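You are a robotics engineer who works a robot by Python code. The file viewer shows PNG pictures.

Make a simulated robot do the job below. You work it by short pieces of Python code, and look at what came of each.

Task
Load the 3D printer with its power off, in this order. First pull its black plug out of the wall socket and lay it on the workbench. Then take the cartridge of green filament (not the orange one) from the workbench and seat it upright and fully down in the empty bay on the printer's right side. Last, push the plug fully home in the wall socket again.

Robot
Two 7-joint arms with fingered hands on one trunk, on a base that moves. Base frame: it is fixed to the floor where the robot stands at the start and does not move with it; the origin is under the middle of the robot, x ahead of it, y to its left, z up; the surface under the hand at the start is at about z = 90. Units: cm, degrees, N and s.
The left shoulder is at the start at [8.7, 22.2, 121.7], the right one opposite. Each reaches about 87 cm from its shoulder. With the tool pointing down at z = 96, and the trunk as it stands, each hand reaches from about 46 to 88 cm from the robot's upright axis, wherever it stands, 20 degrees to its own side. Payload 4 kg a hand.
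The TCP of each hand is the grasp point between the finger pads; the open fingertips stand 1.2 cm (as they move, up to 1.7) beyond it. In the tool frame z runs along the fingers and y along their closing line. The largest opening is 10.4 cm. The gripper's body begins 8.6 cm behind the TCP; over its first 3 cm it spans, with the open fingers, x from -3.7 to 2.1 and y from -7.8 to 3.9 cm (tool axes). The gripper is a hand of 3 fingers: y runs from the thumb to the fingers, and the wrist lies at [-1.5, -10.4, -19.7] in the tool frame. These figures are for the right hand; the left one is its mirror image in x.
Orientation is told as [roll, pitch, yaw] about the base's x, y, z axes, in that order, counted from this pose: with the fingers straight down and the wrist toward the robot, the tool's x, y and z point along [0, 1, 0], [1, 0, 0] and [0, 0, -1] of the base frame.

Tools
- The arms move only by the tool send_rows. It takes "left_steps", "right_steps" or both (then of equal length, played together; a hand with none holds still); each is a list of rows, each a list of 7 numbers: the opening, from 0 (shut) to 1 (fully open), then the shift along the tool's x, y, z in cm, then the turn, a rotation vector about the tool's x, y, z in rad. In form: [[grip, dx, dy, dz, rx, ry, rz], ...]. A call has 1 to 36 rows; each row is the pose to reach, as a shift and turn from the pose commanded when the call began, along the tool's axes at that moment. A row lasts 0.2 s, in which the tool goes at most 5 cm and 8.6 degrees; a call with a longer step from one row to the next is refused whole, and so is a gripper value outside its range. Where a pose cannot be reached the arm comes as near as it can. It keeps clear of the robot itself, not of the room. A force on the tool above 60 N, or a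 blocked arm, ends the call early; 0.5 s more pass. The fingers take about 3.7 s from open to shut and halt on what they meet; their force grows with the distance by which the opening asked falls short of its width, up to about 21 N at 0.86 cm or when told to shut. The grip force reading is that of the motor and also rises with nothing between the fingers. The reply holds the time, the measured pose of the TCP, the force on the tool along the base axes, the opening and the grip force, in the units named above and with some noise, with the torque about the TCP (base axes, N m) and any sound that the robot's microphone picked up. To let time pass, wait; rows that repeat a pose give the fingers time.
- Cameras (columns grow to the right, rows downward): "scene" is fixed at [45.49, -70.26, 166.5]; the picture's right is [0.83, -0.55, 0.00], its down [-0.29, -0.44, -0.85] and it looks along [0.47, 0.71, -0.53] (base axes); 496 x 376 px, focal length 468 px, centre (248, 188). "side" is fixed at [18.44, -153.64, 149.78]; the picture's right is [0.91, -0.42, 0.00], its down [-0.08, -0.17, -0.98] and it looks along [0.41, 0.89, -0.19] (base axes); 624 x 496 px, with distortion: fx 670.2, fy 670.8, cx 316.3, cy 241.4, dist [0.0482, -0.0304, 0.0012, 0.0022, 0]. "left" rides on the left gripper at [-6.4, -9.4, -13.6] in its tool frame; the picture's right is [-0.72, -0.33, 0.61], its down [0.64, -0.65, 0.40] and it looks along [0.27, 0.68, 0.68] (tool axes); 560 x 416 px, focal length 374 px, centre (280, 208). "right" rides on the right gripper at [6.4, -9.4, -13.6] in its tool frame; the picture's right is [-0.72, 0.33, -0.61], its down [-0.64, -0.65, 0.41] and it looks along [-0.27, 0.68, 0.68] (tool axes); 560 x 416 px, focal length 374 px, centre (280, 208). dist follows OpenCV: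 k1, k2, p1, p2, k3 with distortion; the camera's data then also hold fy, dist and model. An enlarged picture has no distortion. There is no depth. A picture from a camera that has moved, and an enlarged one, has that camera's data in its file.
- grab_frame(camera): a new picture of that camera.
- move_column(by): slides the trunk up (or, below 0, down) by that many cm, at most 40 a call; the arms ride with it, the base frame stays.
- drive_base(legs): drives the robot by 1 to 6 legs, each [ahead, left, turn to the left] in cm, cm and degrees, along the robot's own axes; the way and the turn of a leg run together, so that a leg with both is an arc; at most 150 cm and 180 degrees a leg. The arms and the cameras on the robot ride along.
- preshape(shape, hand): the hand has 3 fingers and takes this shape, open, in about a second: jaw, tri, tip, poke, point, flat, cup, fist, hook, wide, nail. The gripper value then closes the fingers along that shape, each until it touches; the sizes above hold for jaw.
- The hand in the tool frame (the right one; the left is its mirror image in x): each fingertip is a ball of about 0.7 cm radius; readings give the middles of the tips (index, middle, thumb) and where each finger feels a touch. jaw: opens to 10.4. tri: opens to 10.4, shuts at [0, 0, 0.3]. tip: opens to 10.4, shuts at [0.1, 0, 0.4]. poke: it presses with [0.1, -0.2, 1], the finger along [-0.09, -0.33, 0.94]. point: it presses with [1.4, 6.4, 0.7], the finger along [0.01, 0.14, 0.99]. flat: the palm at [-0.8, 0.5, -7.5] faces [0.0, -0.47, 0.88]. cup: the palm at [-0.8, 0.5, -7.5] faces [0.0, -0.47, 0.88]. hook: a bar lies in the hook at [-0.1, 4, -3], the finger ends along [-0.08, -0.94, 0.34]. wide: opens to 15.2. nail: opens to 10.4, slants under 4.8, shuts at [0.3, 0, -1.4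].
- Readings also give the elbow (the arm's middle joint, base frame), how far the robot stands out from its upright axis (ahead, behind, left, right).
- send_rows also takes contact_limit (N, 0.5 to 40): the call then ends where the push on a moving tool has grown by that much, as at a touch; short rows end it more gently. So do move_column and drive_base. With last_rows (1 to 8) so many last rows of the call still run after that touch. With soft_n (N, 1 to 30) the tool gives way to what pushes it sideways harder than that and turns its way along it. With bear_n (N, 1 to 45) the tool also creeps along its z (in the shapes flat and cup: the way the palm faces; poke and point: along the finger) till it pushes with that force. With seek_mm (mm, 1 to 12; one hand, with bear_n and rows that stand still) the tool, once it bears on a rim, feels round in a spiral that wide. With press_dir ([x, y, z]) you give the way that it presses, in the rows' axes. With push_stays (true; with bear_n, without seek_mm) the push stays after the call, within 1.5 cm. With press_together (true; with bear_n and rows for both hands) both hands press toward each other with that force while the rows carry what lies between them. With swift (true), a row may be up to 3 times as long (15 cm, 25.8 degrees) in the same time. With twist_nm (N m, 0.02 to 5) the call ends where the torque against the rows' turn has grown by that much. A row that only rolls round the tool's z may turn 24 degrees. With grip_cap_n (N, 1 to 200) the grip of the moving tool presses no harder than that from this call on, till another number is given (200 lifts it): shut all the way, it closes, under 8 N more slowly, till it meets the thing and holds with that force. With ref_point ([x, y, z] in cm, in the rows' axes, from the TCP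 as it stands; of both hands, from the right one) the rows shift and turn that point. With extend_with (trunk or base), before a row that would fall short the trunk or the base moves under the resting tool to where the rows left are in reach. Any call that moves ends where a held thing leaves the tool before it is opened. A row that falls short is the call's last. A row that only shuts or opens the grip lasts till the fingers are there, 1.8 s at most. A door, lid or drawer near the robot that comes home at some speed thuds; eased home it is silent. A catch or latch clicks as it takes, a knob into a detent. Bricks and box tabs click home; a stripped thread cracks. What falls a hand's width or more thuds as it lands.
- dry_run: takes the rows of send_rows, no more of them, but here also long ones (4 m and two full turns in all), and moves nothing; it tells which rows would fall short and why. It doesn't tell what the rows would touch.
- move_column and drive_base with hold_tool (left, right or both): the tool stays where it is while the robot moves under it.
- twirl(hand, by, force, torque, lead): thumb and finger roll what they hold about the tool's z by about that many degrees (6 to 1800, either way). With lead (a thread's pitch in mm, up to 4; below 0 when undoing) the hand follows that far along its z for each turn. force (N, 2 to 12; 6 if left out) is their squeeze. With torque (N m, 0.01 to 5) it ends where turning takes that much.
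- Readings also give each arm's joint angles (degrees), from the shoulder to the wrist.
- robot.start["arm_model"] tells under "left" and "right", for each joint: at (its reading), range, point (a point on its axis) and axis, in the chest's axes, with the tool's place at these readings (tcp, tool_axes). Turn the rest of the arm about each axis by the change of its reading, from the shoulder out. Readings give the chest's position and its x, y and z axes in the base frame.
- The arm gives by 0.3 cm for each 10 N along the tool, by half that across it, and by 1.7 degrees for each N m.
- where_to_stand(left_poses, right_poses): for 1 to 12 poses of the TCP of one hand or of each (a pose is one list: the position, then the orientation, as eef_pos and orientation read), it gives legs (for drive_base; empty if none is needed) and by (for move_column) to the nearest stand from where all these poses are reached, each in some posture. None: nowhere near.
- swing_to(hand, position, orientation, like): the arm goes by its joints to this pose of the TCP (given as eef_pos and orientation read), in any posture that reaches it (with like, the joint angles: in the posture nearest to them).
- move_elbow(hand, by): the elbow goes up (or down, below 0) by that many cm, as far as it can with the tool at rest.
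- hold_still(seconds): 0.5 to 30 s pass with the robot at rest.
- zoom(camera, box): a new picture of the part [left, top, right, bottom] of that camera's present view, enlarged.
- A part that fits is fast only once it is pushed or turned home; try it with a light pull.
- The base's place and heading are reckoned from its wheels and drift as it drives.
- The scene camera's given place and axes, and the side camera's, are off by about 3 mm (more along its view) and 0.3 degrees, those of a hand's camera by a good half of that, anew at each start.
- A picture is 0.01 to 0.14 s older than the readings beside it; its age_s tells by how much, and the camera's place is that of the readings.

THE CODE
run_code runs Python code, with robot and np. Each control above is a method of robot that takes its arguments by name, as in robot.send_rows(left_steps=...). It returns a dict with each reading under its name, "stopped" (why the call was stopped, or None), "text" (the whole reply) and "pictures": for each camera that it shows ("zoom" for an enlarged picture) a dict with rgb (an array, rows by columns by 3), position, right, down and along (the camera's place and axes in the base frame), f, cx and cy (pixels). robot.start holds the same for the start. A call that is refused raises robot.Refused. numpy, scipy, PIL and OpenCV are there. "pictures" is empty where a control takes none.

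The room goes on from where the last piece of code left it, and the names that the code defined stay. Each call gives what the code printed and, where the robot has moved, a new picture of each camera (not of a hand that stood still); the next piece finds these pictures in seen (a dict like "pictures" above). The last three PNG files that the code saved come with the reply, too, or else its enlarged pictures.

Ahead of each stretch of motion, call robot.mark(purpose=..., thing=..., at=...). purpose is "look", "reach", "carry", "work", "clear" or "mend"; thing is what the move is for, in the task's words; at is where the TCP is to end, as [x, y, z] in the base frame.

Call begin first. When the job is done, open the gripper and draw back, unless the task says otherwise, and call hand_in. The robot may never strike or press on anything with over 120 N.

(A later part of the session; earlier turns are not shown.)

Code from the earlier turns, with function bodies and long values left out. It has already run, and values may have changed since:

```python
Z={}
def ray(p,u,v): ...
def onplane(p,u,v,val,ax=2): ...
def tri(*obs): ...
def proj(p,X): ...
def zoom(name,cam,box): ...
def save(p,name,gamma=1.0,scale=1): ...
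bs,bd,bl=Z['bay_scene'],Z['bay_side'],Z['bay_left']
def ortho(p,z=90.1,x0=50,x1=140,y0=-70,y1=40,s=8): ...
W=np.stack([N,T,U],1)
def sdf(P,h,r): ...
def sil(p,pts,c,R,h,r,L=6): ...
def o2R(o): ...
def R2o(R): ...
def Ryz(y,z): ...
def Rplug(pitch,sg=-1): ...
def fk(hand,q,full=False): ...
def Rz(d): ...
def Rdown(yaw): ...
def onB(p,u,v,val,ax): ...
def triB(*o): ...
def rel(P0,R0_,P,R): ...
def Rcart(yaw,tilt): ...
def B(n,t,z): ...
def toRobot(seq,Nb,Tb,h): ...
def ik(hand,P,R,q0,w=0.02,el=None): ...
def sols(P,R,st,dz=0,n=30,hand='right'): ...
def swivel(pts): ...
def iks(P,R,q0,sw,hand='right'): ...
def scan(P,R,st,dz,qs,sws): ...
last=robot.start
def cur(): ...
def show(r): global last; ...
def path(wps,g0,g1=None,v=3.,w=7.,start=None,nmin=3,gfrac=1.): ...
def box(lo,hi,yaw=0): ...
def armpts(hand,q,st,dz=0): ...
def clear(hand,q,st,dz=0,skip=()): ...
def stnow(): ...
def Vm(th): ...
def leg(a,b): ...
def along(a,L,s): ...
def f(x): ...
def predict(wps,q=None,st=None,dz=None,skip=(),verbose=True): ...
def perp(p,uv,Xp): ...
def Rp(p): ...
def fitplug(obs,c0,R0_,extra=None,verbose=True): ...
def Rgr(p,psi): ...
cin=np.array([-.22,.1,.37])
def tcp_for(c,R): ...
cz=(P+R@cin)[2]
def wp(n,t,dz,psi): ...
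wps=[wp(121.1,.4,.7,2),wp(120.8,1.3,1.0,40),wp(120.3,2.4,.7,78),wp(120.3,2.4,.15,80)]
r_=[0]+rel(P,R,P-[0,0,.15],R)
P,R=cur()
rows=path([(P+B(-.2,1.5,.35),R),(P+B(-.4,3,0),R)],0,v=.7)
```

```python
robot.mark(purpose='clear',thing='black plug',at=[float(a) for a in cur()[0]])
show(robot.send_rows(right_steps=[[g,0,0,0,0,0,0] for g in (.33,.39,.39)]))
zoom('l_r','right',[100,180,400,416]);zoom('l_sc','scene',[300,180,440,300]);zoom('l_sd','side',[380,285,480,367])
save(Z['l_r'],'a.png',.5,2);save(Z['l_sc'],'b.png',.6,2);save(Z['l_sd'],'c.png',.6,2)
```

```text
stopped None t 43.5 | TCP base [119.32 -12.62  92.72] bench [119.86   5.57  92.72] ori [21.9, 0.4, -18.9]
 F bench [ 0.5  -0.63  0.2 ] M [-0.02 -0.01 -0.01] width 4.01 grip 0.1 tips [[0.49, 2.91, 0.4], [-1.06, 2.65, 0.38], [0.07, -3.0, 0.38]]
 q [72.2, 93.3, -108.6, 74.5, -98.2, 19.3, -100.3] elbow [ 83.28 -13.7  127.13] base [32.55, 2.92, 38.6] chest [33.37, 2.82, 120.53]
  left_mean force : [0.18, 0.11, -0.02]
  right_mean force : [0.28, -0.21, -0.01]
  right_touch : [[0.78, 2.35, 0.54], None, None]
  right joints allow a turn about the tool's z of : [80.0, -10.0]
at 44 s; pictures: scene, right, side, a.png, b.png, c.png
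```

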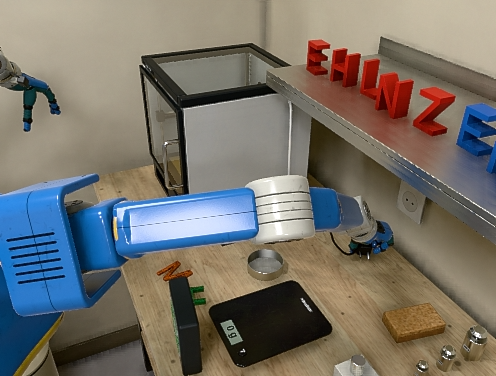

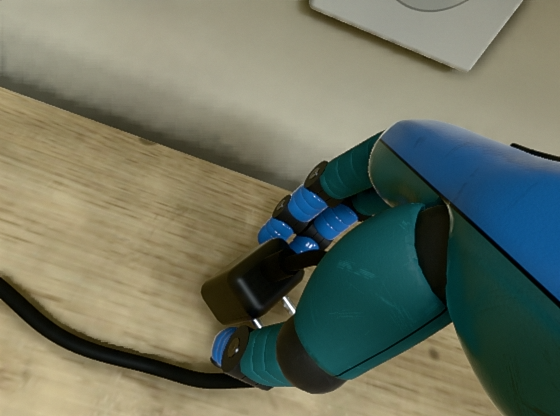

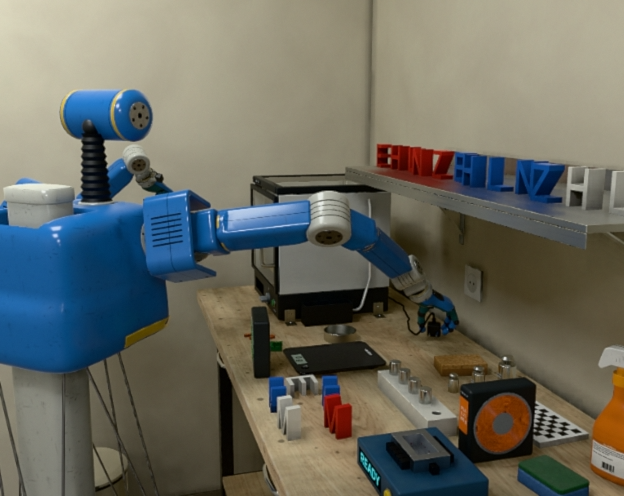

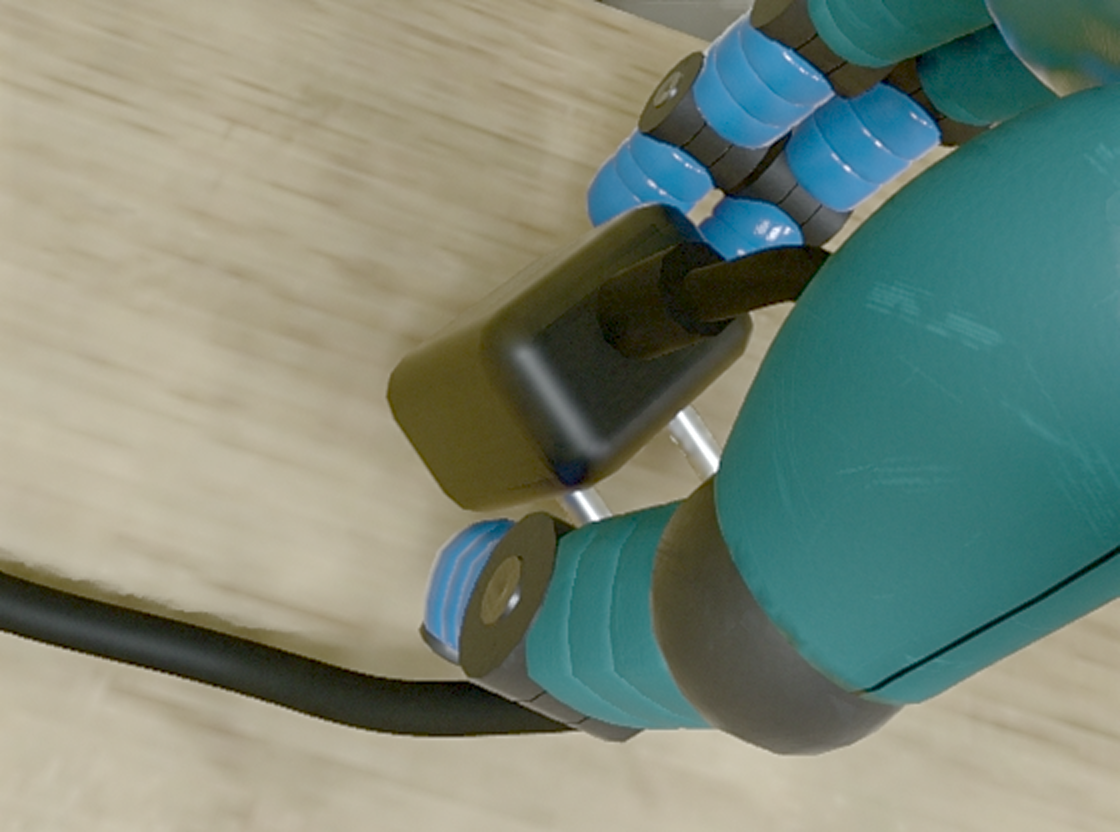

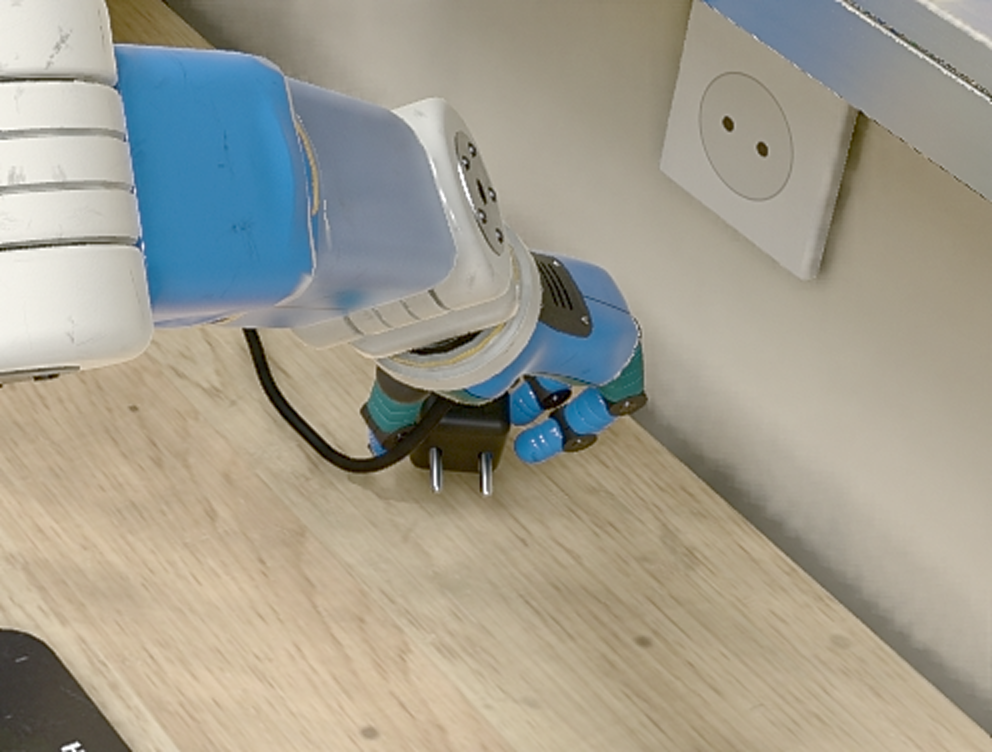

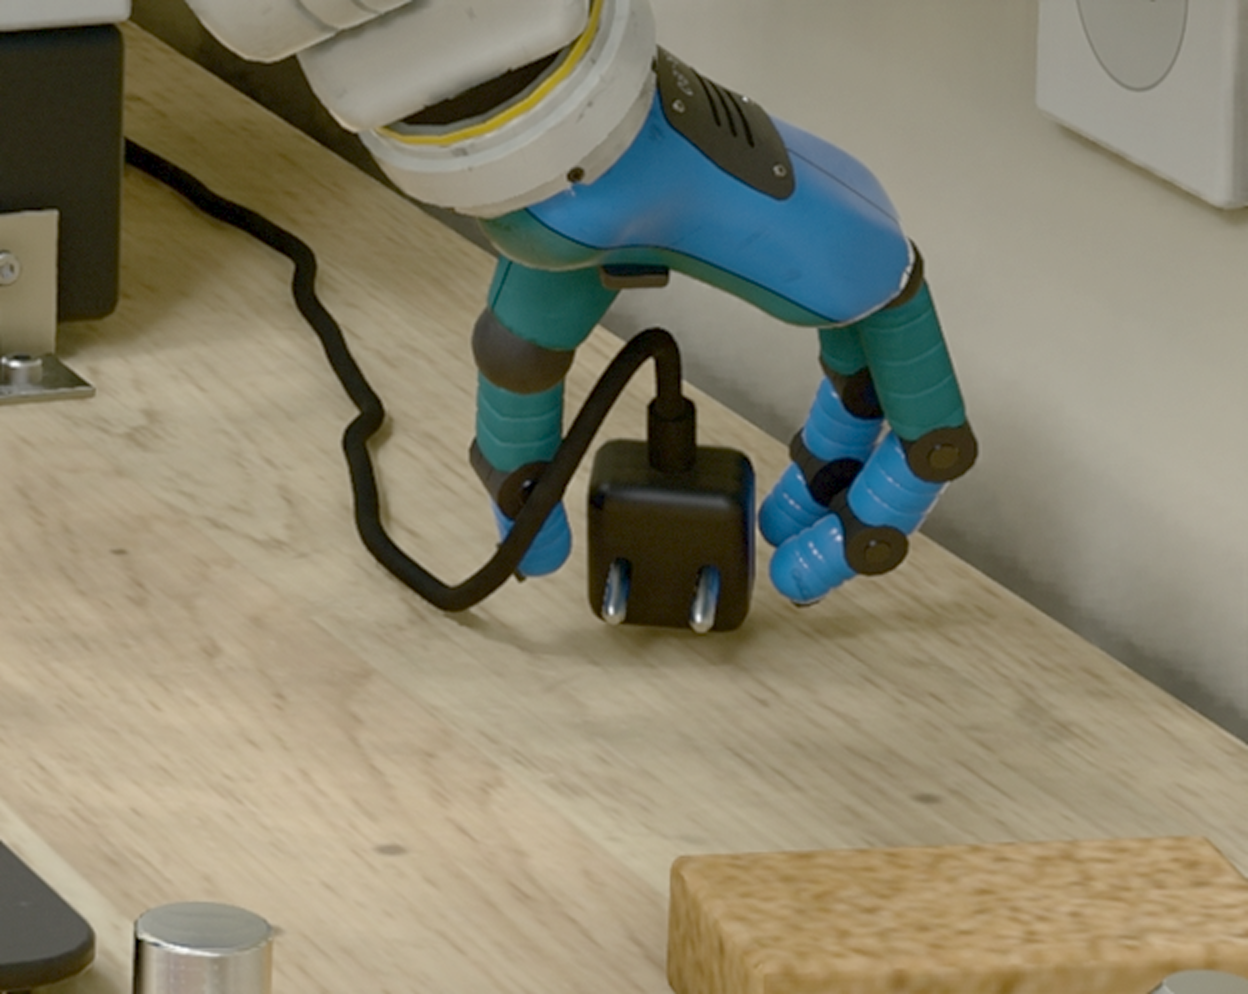

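```python
show(robot.send_rows(right_steps=[[g,0,0,0,0,0,0] for g in (.44,.49,.54)]))
zoom('l_r','right',[100,180,400,416]);zoom('l_sc','scene',[300,180,440,300]);zoom('l_sd','side',[380,285,480,367])
save(Z['l_r'],'a.png',.5,2);save(Z['l_sc'],'b.png',.6,2);save(Z['l_sd'],'c.png',.6,2)
```

```text
stopped None t 44.9 | TCP base [119.33 -12.61  92.71] bench [119.86   5.59  92.71] ori [22.0, 0.2, -19.0]
 F bench [ 0.78  0.83 -0.1 ] M [-0.02 -0.   -0.03] width 5.52 grip 0.2 tips [[0.63, 3.49, 0.43], [-1.09, 3.49, 0.43], [0.05, -3.62, 0.23]]
 q [72.2, 93.3, -108.6, 74.4, -98.3, 19.3, -100.2] elbow [ 83.28 -13.7  127.13] base [32.55, 2.92, 38.6] chest [33.37, 2.83, 120.53]
  left_mean force : [0.1, 0.24, -0.03]
  right_mean force : [0.26, -0.1, -0.18]
  right joints allow a turn about the tool's z of : [80.0, -10.0]
at 45 s; pictures: scene, right, side, a.png, b.png, c.png
```

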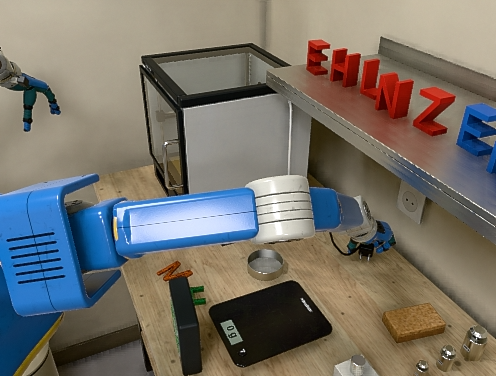

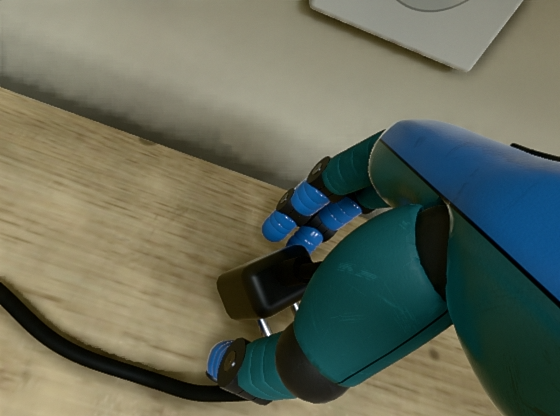

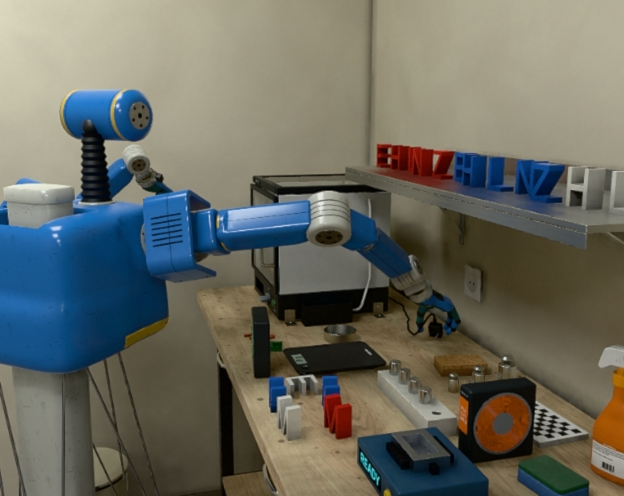

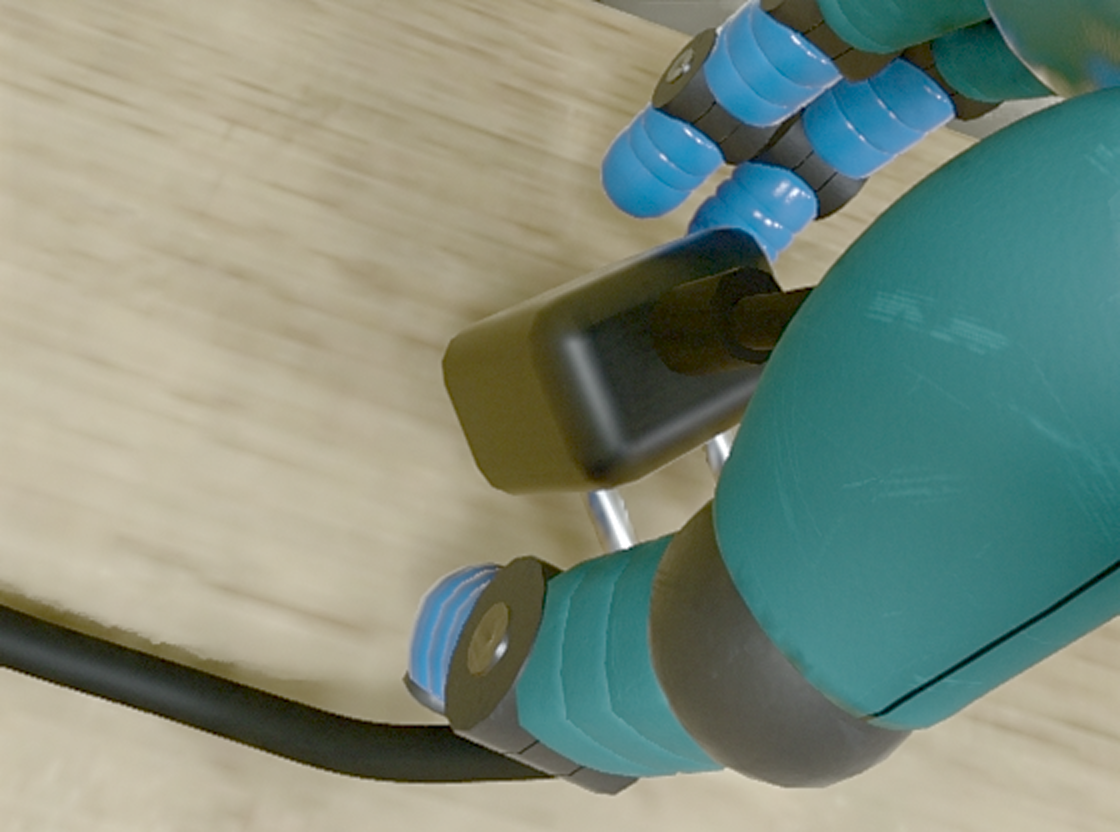

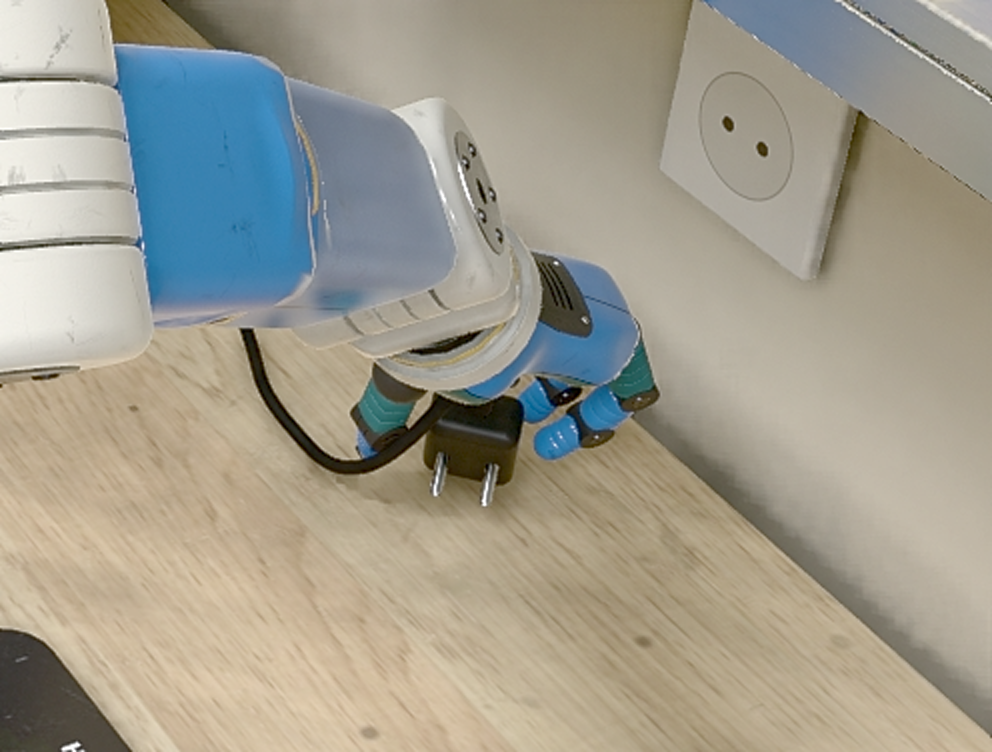

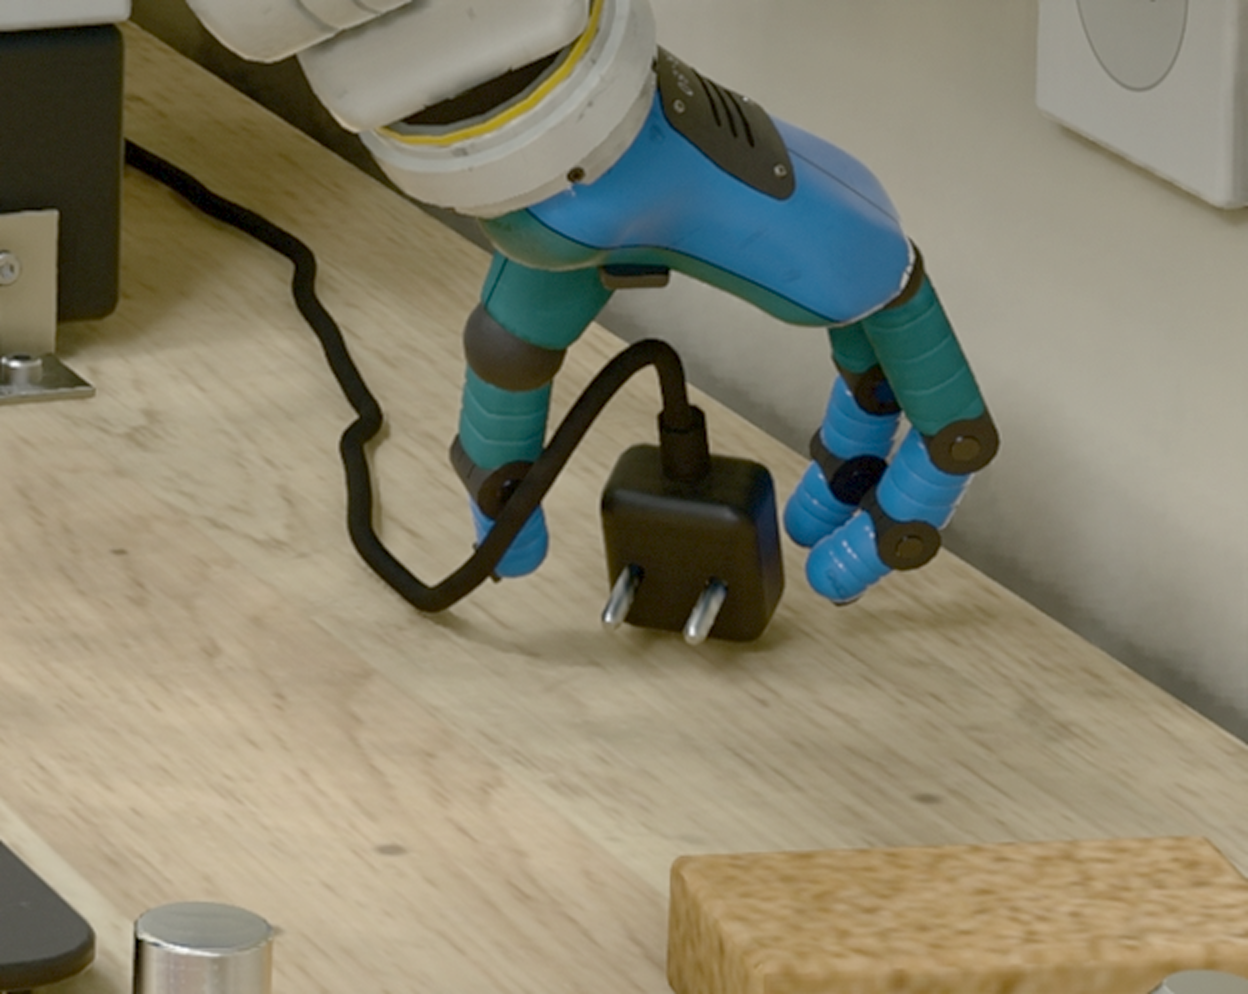

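```python
P,R=cur()
up=[(P+[0,0,7],R),(B(114,5,108),Rgr(66,55)),(B(108,3,112),Rgr(60,25))]
q_up=predict(up,skip=('bench',))
def ride(pose,a,b):
    Q=Rz(b[2]-a[2]);return (Q@(pose[0]-B(a[0],a[1],0))+B(b[0],b[1],0),Q@pose[1])
for st in [(16,14,20),(14,20,22),(12,16,30)]:
  for hp in (57,):
    pz=ride(up[-1],stnow(),st);print(st,hp,'after drive',pz[0]@W,clear('left',last['left_joint angles'],st))
    seqc=[(B(72,-2,110),Rgr(hp,-9)),(B(70.6,-1.45,101),Rgr(hp,-9)),(B(71,-1,108),Rgr(hp,-9)),(B(85,10,109),Rgr(hp,45)),(B(95.7,22,109),Rgr(hp,90)),(B(95.7,27.3,108),Rgr(hp,90)),(B(95.7,27.3,101.3),Rgr(hp,90))]
    predict(seqc,q=q_up,st=st,skip=('cart','bay'))
```

```text
[119.86   5.59  99.71] [  79.   99. -105.   76.  -91.   29. -111.] err 0.0 sw 58 (3.1, 'wall', 'finger')
[114.   5. 108.] [  88.  109.  -98.   99. -116.   60.  -70.] err 0.01 sw 71 (-0.4, 'shelf', 'fore')
[108.   3. 112.] [  92.  110.  -94.  113. -120.   90.  -36.] err 0.0 sw 75 (-0.6, 'shelf', 'fore')
(16, 14, 20) 57 after drive [ 81.57 -25.25 112.  ] [(9.0, 'lwall', 'elbow'), (12.1, 'printer', 'finger'), (21.2, 'handle', 'finger')]
[ 72.  -2. 110.] [ 103.   79.  -98.  130. -100.  115.   15.] err 0.0 sw 69 (11.3, 'clutter', 'finger')
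[ 70.6   -1.45 101.  ] [  94.   73. -103.  131. -107.  110.   26.] err 0.0 sw 67 (5.5, 'letters', 'finger')
[ 71.  -1. 108.] [ 101.   76.  -98.  131. -100.  114.   19.] err 0.0 sw 68 (7.5, 'letters', 'finger')
[ 85.  10. 109.] [ 100.   78.  -99.  116. -125.   74.  -35.] err 0.0 sw 68 (12.2, 'printer', 'cam')
[ 95.7  22.  109. ] [  91.   61.  -91.   74.  -92.   36. -109.] err 0.01 sw 72 (6.4, 'printer', 'finger')
[ 95.7  27.3 108. ] [  92.   53.  -92.   69.  -94.   36. -104.] err 0.0 sw 71 (1.1, 'printer', 'finger')
[ 95.7  27.3 101.3] [  87.   50.  -95.   68. -100.   30.  -99.] err 0.0 sw 69 (1.1, 'printer', 'finger')
(14, 20, 22) 57 after drive [ 80.9  -16.94 112.  ] [(2.5, 'lwall', 'elbow'), (15.6, 'printer', 'finger'), (24.5, 'bench', 'finger')]
[ 72.  -2. 110.] [  95.   93.  -92.  131. -109.  114.    3.] err 0.0 sw 73 (11.7, 'clutter', 'finger')
[ 70.6   -1.45 101.  ] [  85.   88.  -97.  133. -117.  108.   15.] err 0.0 sw 69 (5.5, 'letters', 'finger')
[ 71.  -1. 108.] [  93.   91.  -92.  133. -109.  114.    8.] err 0.0 sw 72 (7.5, 'letters', 'finger')
[ 85.  10. 109.] [  92.   89.  -92.  117. -127.   70.  -44.] err 0.0 sw 72 (12.2, 'printer', 'cam')
[ 95.7  22.  109. ] [  85.   69.  -84.   74.  -86.   37. -121.] err 0.01 sw 77 (6.4, 'printer', 'finger')
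[ 95.7  27.3 108. ] [  86.   62.  -86.   71.  -91.   37. -114.] err 0.0 sw 76 (1.1, 'printer', 'finger')
[ 95.7  27.3 101.3] [  81.   59.  -88.   70.  -96.   30. -111.] err 0.0 sw 73 (1.1, 'printer', 'finger')
(12, 16, 30) 57 after drive [ 83.39 -11.27 112.  ] [(5.0, 'lwall', 'elbow'), (24.1, 'printer', 'finger'), (25.9, 'bench', 'finger')]
[ 72.  -2. 110.] [  95.   98.  -94.  131. -108.  115.    5.] err 0.0 sw 73 (12.3, 'clutter', 'finger')
[ 70.6   -1.45 101.  ] [  86.   92. -100.  133. -114.  108.   17.] err 0.0 sw 68 (5.5, 'letters', 'finger')
[ 71.  -1. 108.] [  93.   96.  -95.  133. -108.  114.   10.] err 0.0 sw 72 (7.5, 'letters', 'finger')
[ 85.  10. 109.] [  92.   95.  -95.  116. -127.   71.  -42.] err 0.0 sw 72 (12.2, 'printer', 'cam')
[ 95.7  22.  109. ] [  85.   75.  -88.   74.  -86.   36. -119.] err 0.01 sw 74 (6.4, 'printer', 'finger')
[ 95.7  27.3 108. ] [  86.   68.  -89.   70.  -90.   36. -112.] err 0.0 sw 73 (1.1, 'printer', 'finger')
[ 95.7  27.3 101.3] [  81.   65.  -91.   69.  -95.   29. -108.] err 0.0 sw 70 (1.1, 'printer', 'finger')
at 45 s; pictures: none, as the robot has not moved
```

```python
up=[(P+[0,0,7.5],R)]
q_up=predict(up,skip=('bench',));s0=stnow();print(s0)
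for back in (22,27,32):
    st=(s0[0]-back,s0[1],s0[2]);hp=57
    print(back,[clear('right',q_up,(s0[0]-back*u,s0[1],s0[2]))[0] for u in (.3,.6,1)])
    seqc=[(B(82,2,108),Rgr(62,35)),(B(71.5,-1.5,107),Rgr(hp,-9)),(B(70.6,-1.45,100.3),Rgr(hp,-9)),(B(71,-1,103),Rgr(hp,-9)),(B(75,10,107),Rgr(hp,45)),(B(95.7-back,20,108),Rgr(hp,90))]
    q=predict(seqc,q=q_up,st=st,skip=('cart','bay'))
    predict([(B(95.7,20,108),Rgr(hp,90)),(B(95.7,27.3,107),Rgr(hp,90)),(B(95.7,27.3,100.6),Rgr(hp,90))],q=q,st=s0,skip=('cart','bay'))
```

```text
[119.86   5.59 100.21] [  79.   99. -105.   77.  -91.   29. -111.] err 0.0 sw 59 (3.1, 'wall', 'finger')
(np.float64(31.733794420500768), np.float64(7.80994184852834), 47.3)
22 [(5.4, 'shelf', 'fore'), (6.5, 'dish', 'thumb'), (6.4, 'dish', 'thumb')]
[ 82.   2. 108.] [  87.  118.  -95.  124. -124.   81.  -39.] err 0.01 sw 73 (7.1, 'dish', 'thumb')
[ 71.5  -1.5 107. ] [  88.  110.  -95.  133. -106.  115.   14.] err 0.0 sw 72 (10.6, 'letters', 'finger')
[ 70.6   -1.45 100.3 ] [  81.  105. -101.  134. -111.  108.   23.] err 0.0 sw 66 (5.0, 'letters', 'finger')
[ 71.  -1. 103.] [  84.  106.  -99.  133. -109.  111.   20.] err 0.0 sw 69 (7.4, 'letters', 'finger')
[ 75.  10. 107.] [  87.  114.  -95.  138. -130.   83.  -27.] err 0.0 sw 72 (8.5, 'letters', 'finger')
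[ 73.7  20.  108. ] [  88.  114.  -95.  131. -124.   46.  -67.] err 0.0 sw 72 (8.9, 'printer', 'finger')
[ 95.7  20.  108. ] [  88.  114.  -95.  131. -124.   46.  -67.] err 0.0 sw 72 (8.4, 'printer', 'finger')
[ 95.7  27.3 107. ] [  88.  100.  -94.  125. -129.   51.  -57.] err 0.0 sw 72 (1.1, 'printer', 'finger')
[ 95.7  27.3 100.6] [  81.   96.  -97.  124. -142.   48.  -47.] err 0.0 sw 68 (1.1, 'printer', 'finger')
27 [(5.9, 'shelf', 'fore'), (6.4, 'dish', 'thumb'), (6.4, 'scale', 'thumb')]
[ 82.   2. 108.] [  87.  113.  -97.  113. -123.   77.  -43.] err 0.01 sw 72 (7.2, 'scale', 'thumb')
[ 71.5  -1.5 107. ] [  88.  107.  -97.  123. -110.  112.    6.] err 0.0 sw 71 (10.6, 'letters', 'finger')
[ 70.6   -1.45 100.3 ] [  82.  103. -101.  124. -113.  105.   15.] err 0.0 sw 65 (5.0, 'letters', 'finger')
[ 71.  -1. 103.] [  84.  104.  -99.  124. -111.  108.   12.] err 0.0 sw 68 (7.4, 'letters', 'finger')
[ 75.  10. 107.] [  87.  112.  -96.  129. -130.   78.  -32.] err 0.0 sw 71 (8.5, 'letters', 'finger')
[ 68.7  20.  108. ] [  88.  114.  -95.  131. -124.   46.  -67.] err 0.0 sw 72 (10.0, 'handle', 'finger')
[ 95.7  20.  108. ] [  88.  114.  -95.  131. -124.   46.  -67.] err 0.0 sw 72 (8.4, 'printer', 'finger')
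[ 95.7  27.3 107. ] [  89.  100.  -94.  125. -129.   51.  -57.] err 0.0 sw 71 (1.1, 'printer', 'finger')
[ 95.7  27.3 100.6] [  81.   96.  -97.  124. -142.   48.  -47.] err 0.0 sw 67 (1.1, 'printer', 'finger')
32 [(6.5, 'shelf', 'fore'), (6.4, 'dish', 'thumb'), (6.4, 'scale', 'thumb')]
[ 82.   2. 108.] [  88.  108.  -98.  101. -121.   72.  -48.] err 0.01 sw 70 (7.2, 'scale', 'thumb')
[ 71.5  -1.5 107. ] [  88.  104.  -98.  112. -112.  108.   -0.] err 0.0 sw 70 (10.6, 'letters', 'finger')
[ 70.6   -1.45 100.3 ] [  82.  100. -102.  114. -114.  101.    8.] err 0.0 sw 64 (5.0, 'letters', 'finger')
[ 71.  -1. 103.] [  85.  101. -100.  113. -113.  104.    5.] err 0.0 sw 67 (7.4, 'letters', 'finger')
[ 75.  10. 107.] [  88.  108.  -98.  118. -129.   72.  -37.] err 0.0 sw 70 (8.5, 'letters', 'finger')
[ 63.7  20.  108. ] [  89.  114.  -96.  131. -124.   46.  -67.] err 0.0 sw 72 (12.4, 'handle', 'finger')
[ 95.7  20.  108. ] [  89.  114.  -96.  131. -124.   46.  -67.] err 0.0 sw 72 (8.4, 'printer', 'finger')
[ 95.7  27.3 107. ] [  90.  100.  -95.  125. -129.   51.  -57.] err 0.0 sw 71 (1.1, 'printer', 'finger')
[ 95.7  27.3 100.6] [  82.   96.  -98.  124. -142.   48.  -47.] err 0.0 sw 67 (1.1, 'printer', 'finger')
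at 45 s; pictures: none, as the robot has not moved
```

```python
P,R=cur()
robot.mark(purpose='clear',thing='black plug',at=[float(a) for a in P+[0,0,8]])
show(robot.send_rows(right_steps=path([(P+B(0,.6,8),R)],.54,.6,v=2),grip_cap_n=200))
zoom('l_r','right',[100,180,400,416]);zoom('l_sc','scene',[300,180,440,300]);zoom('l_sd','side',[380,285,480,367])
save(Z['l_r'],'a.png',.5,2);save(Z['l_sc'],'b.png',.6,2);save(Z['l_sd'],'c.png',.6,2)
```

```text
stopped None t 46.9 | TCP base [119.37 -12.03 100.75] bench [119.82   6.16 100.75] ori [22.0, 0.3, -18.9]
 F bench [0.22 0.54 0.1 ] M [-0.02  0.01  0.01] width 6.06 grip 0.1 tips [[0.64, 3.75, 0.35], [-1.06, 3.88, 0.35], [-0.01, -3.89, 0.33]]
 q [78.8, 99.3, -103.2, 78.3, -93.8, 30.4, -108.7] elbow [ 81.47 -16.12 129.39] base [32.55, 2.92, 38.6] chest [33.35, 2.82, 120.53]
  right joints allow a turn about the tool's z of : [80.0, -10.0]
at 47 s; pictures: scene, right, side, a.png, b.png, c.png
```

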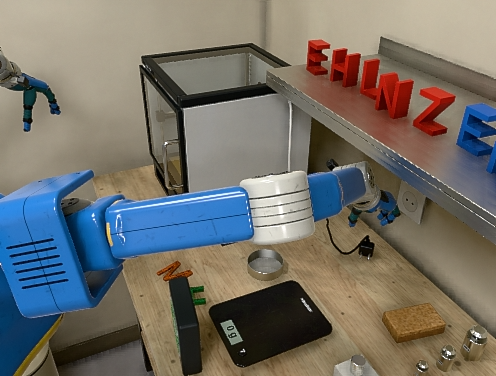

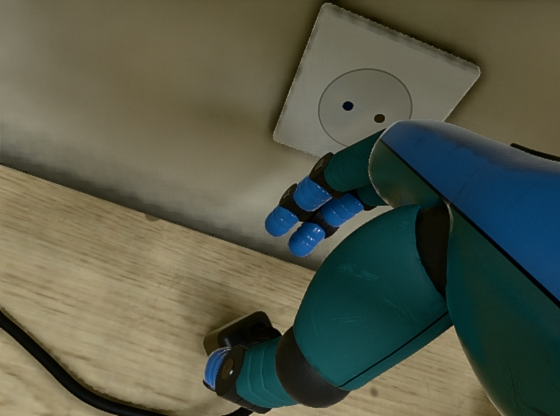

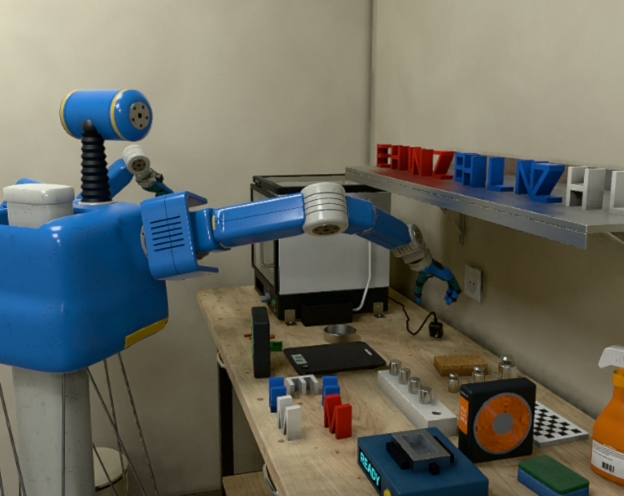

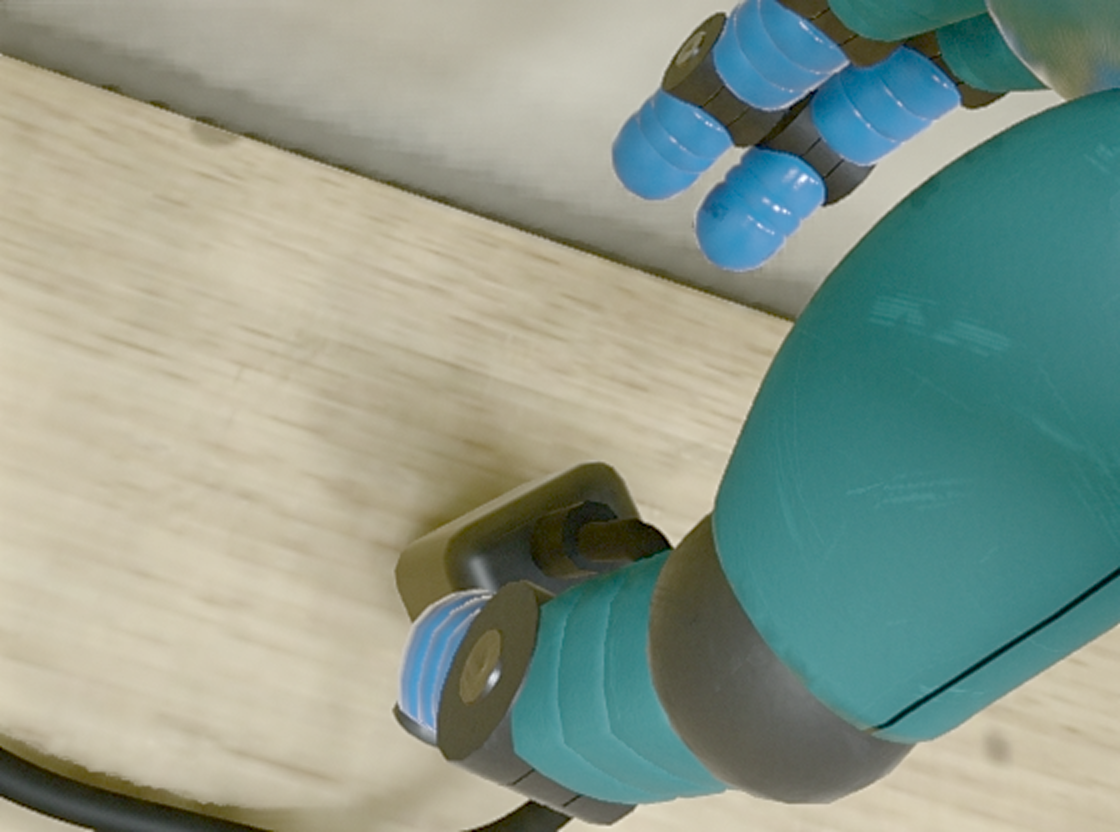

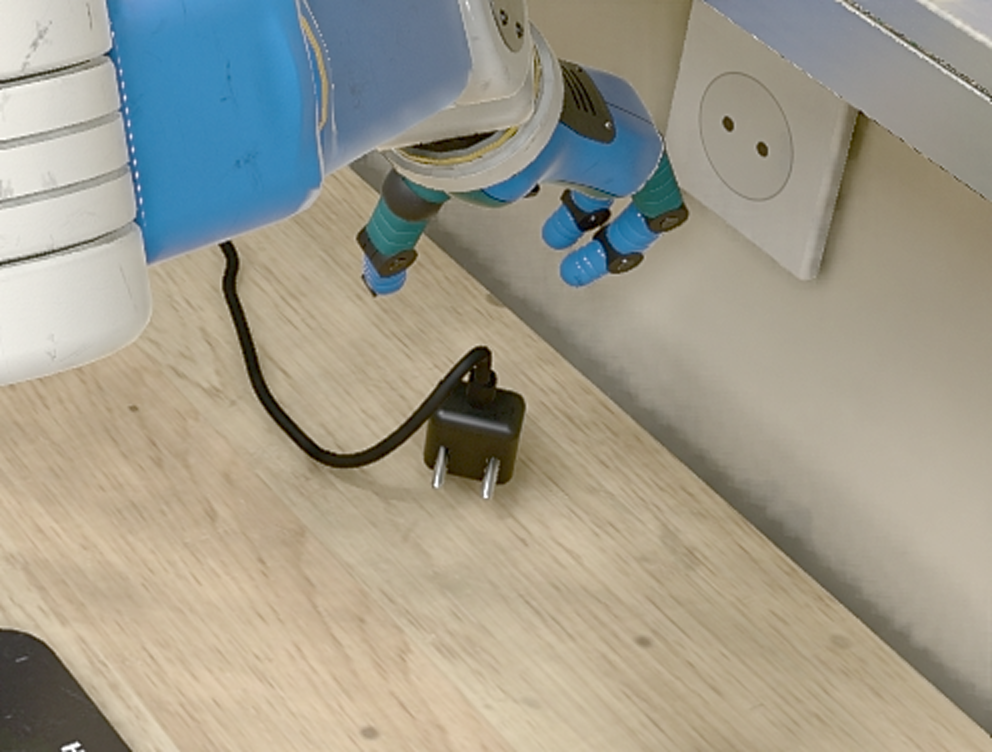

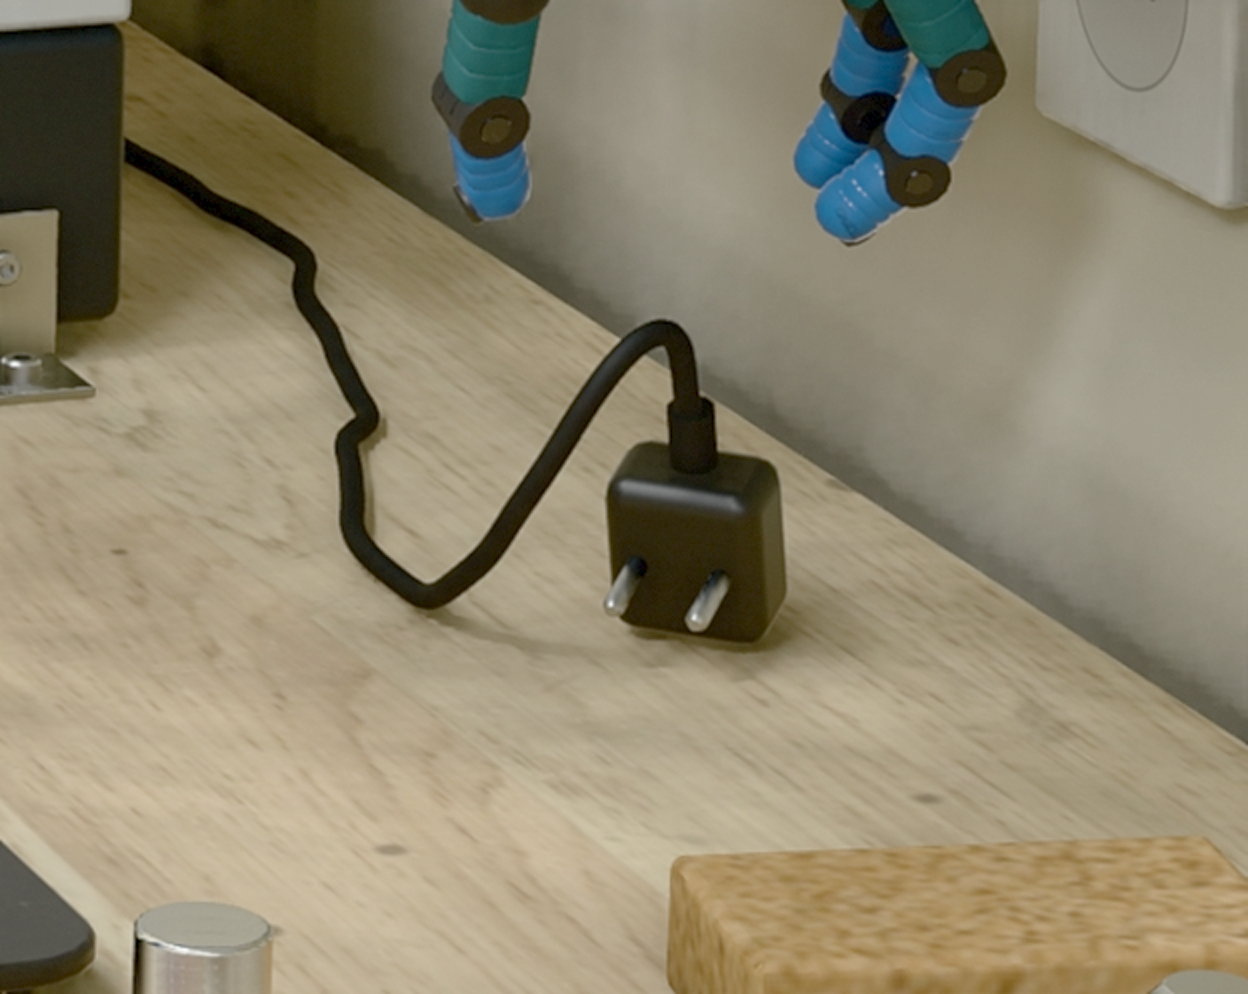

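```python
s0=stnow();S_plug=s0;L=leg(s0,(s0[0]-25,s0[1]+2,s0[2]));print(L)
robot.mark(purpose='reach',thing='cartridge of green filament',at=[float(a) for a in B(70.6,-1.45,101)])
show(robot.drive_base(legs=[L]))
if last['stopped'] is None: show(robot.preshape(shape='wide',hand='right'))
zoom('h_sd','side',[270,220,410,340]);zoom('l_sd','side',[380,285,480,367])
save(Z['h_sd'],'a.png',.6,2);save(Z['l_sd'],'c.png',.6,1)
```

```text
[-15.484162556401849, 19.729184218485138, 0.0]
stopped None t 49.4 | TCP base [ 95.15  -5.91 100.63] bench [ 94.95   8.55 100.63] ori [21.9, 0.3, -18.7]
 F bench [0.39 0.77 0.  ] M [-0.02 -0.    0.  ] width 6.03 grip 0.1 tips [[0.64, 3.75, 0.35], [-1.06, 3.88, 0.35], [-0.01, -3.89, 0.33]]
 q [78.8, 99.3, -103.3, 78.2, -93.8, 30.4, -108.7] elbow [ 57.1  -13.91 129.49] base [8.57, 8.69, 38.6] chest [8.96, 8.62, 120.64]
stopped None t 50.3 | TCP base [ 95.06  -6.18 100.69] bench [ 94.9    8.27 100.69] ori [21.9, 0.3, -18.7]
 F bench [-0.04 -0.41 -0.7 ] M [-0.    0.01 -0.01] width 14.96 grip 0.0 tips [[0.62, 8.21, -1.26], [-1.12, 8.09, -1.09], [0.03, -8.33, -1.41]]
 q [78.8, 99.3, -103.3, 78.2, -93.8, 30.4, -108.7] elbow [ 57.1  -13.91 129.49] base [8.6, 8.67, 38.6] chest [8.86, 8.58, 120.53]
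at 50 s; pictures: scene, right, left, side, a.png, c.png
```

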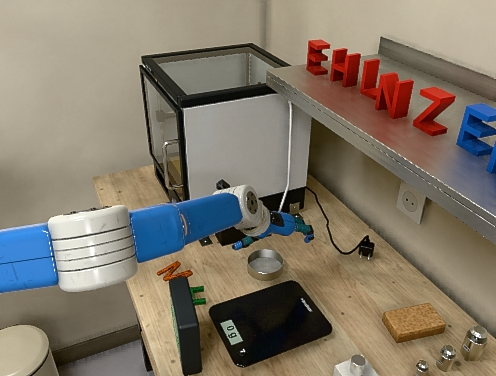

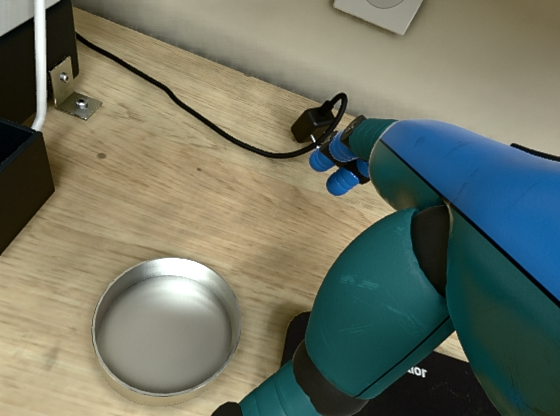

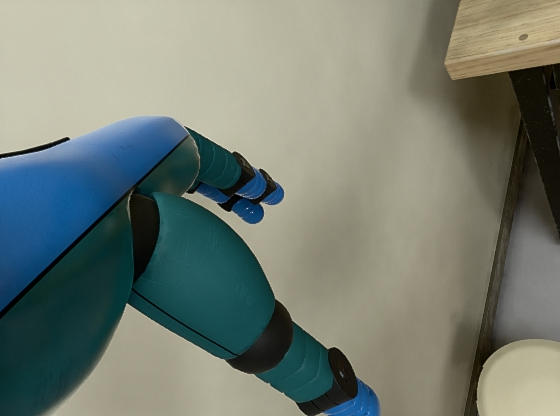

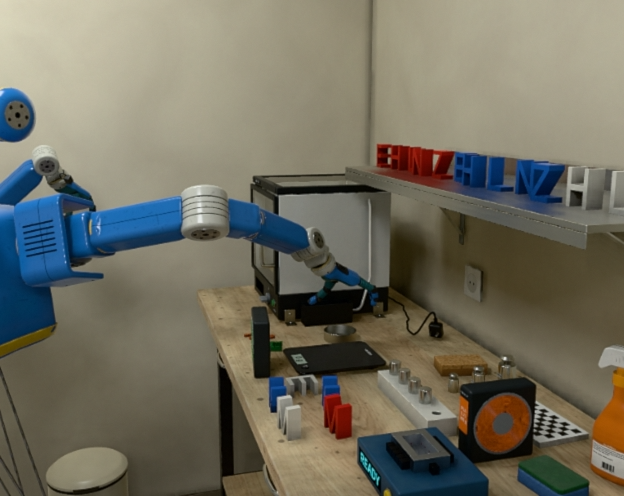

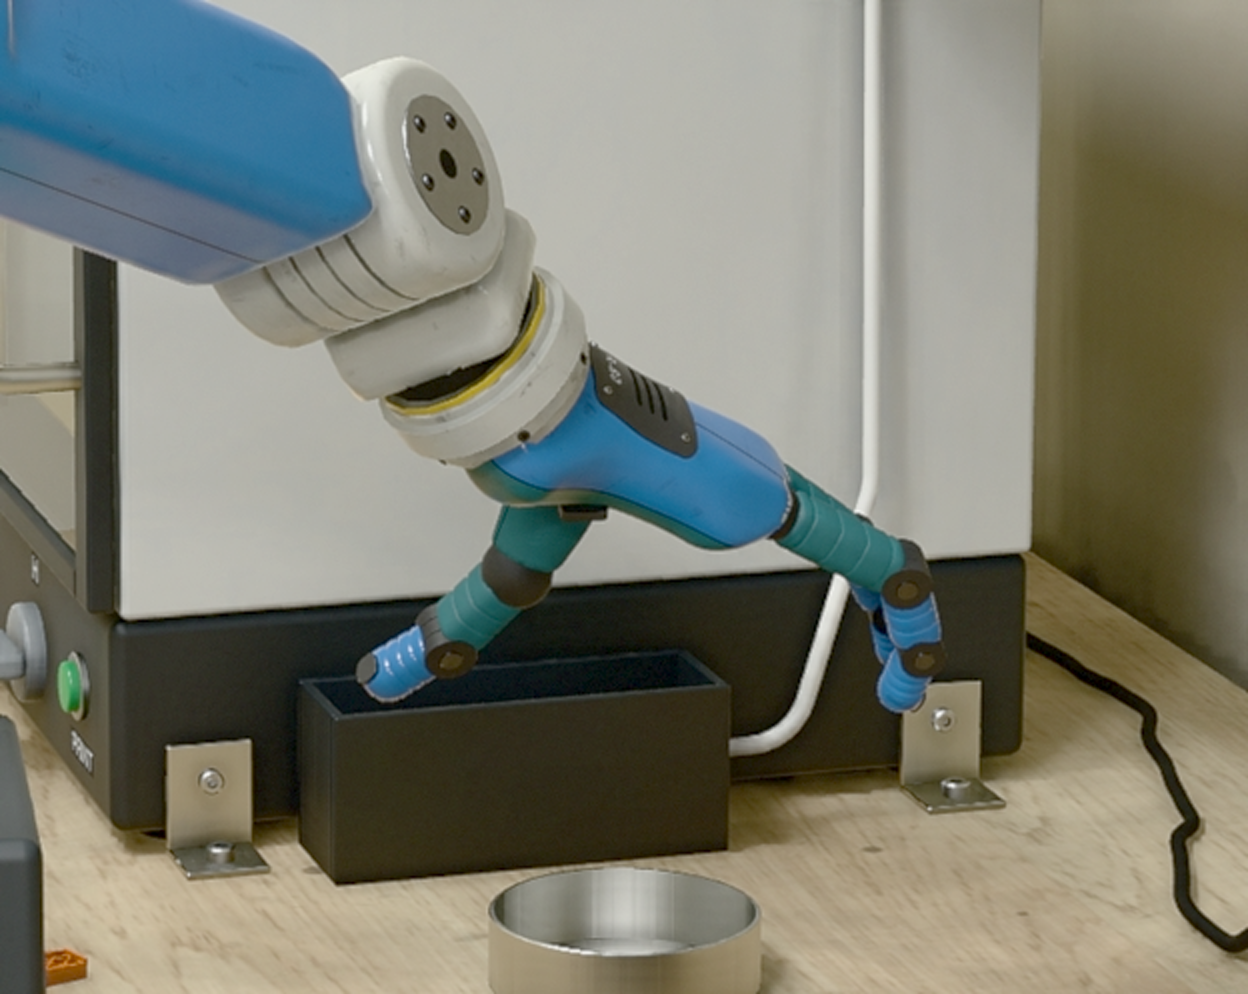

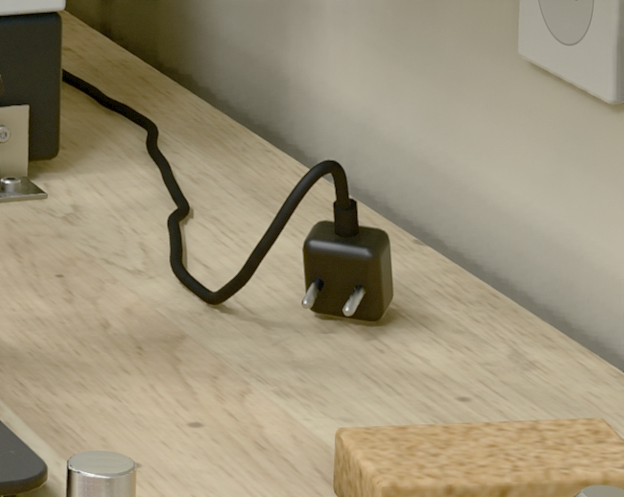

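```python
P,R=cur();h=Z['h_sd']
def ontool(p,u,v,x0,off):
    o,d=ray(p,u/2,v/2);o=R.T@(o-P-off);d=R.T@d;return o+d*(x0-o[0])/d[0]
off=B(-.4,1.1,-.35)
for n,uv,x0 in [('ttip',(384,677),0),('tIP',(451,659),-.9),('tMCP',(517,575),0),('tbase',(545,515),0),('mtip',(901,690),-1.1),('mDIP',(923,661),-2),('mPIP',(906,591),-2.1),('mMCP',(785,515),-1.3),('palm',(720,548),-1.8),('palm2',(585,519),-1.8)]:
    print(n,ontool(h,*uv,x0,off))
zoom('b_r','right',[0,0,200,230])
save(Z['b_r'],'a.png',.45,2)
print('screws',triB((bs,84,247),(bd,79,271)),triB((bs,407,161),(bd,538,233)))
print('bracket top',triB((bs,63,236),(bd,50,249)),triB((bs,102,228),(bd,103,246)),triB((bs,391,149),(bd,514,211)),triB((bs,423,143),(bd,561,208)))
save(Z['bay_left'],'b.png',.4,2);save(Z['bay_scene'],'c.png',.45,2)
```

```text
ttip [ 0.   -8.33 -1.33]
tIP [-0.9  -6.4  -2.67]
tMCP [ 0.   -4.4  -5.15]
tbase [ 0.   -3.66 -7.41]
mtip [-1.1   7.71 -1.17]
mDIP [-2.    8.07 -3.  ]
mPIP [-2.1   7.27 -5.79]
mMCP [-1.3   3.46 -8.17]
palm [-1.8   1.46 -7.36]
palm2 [-1.8  -2.73 -8.56]
screws (array([85.77, 30.61, 92.27]), [0.07, 0.07]) (array([112.78,  30.35,  92.31]), [0.12, 0.12])
bracket top (array([84.23, 30.81, 93.61]), [0.12, 0.12]) (array([87.16, 30.5 , 93.62]), [0.12, 0.12]) (array([111.41,  30.66,  93.64]), [0.13, 0.13]) (array([114.11,  30.27,  93.7 ]), [0.1, 0.1])
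at 50 s; pictures: a.png, b.png, c.png
```

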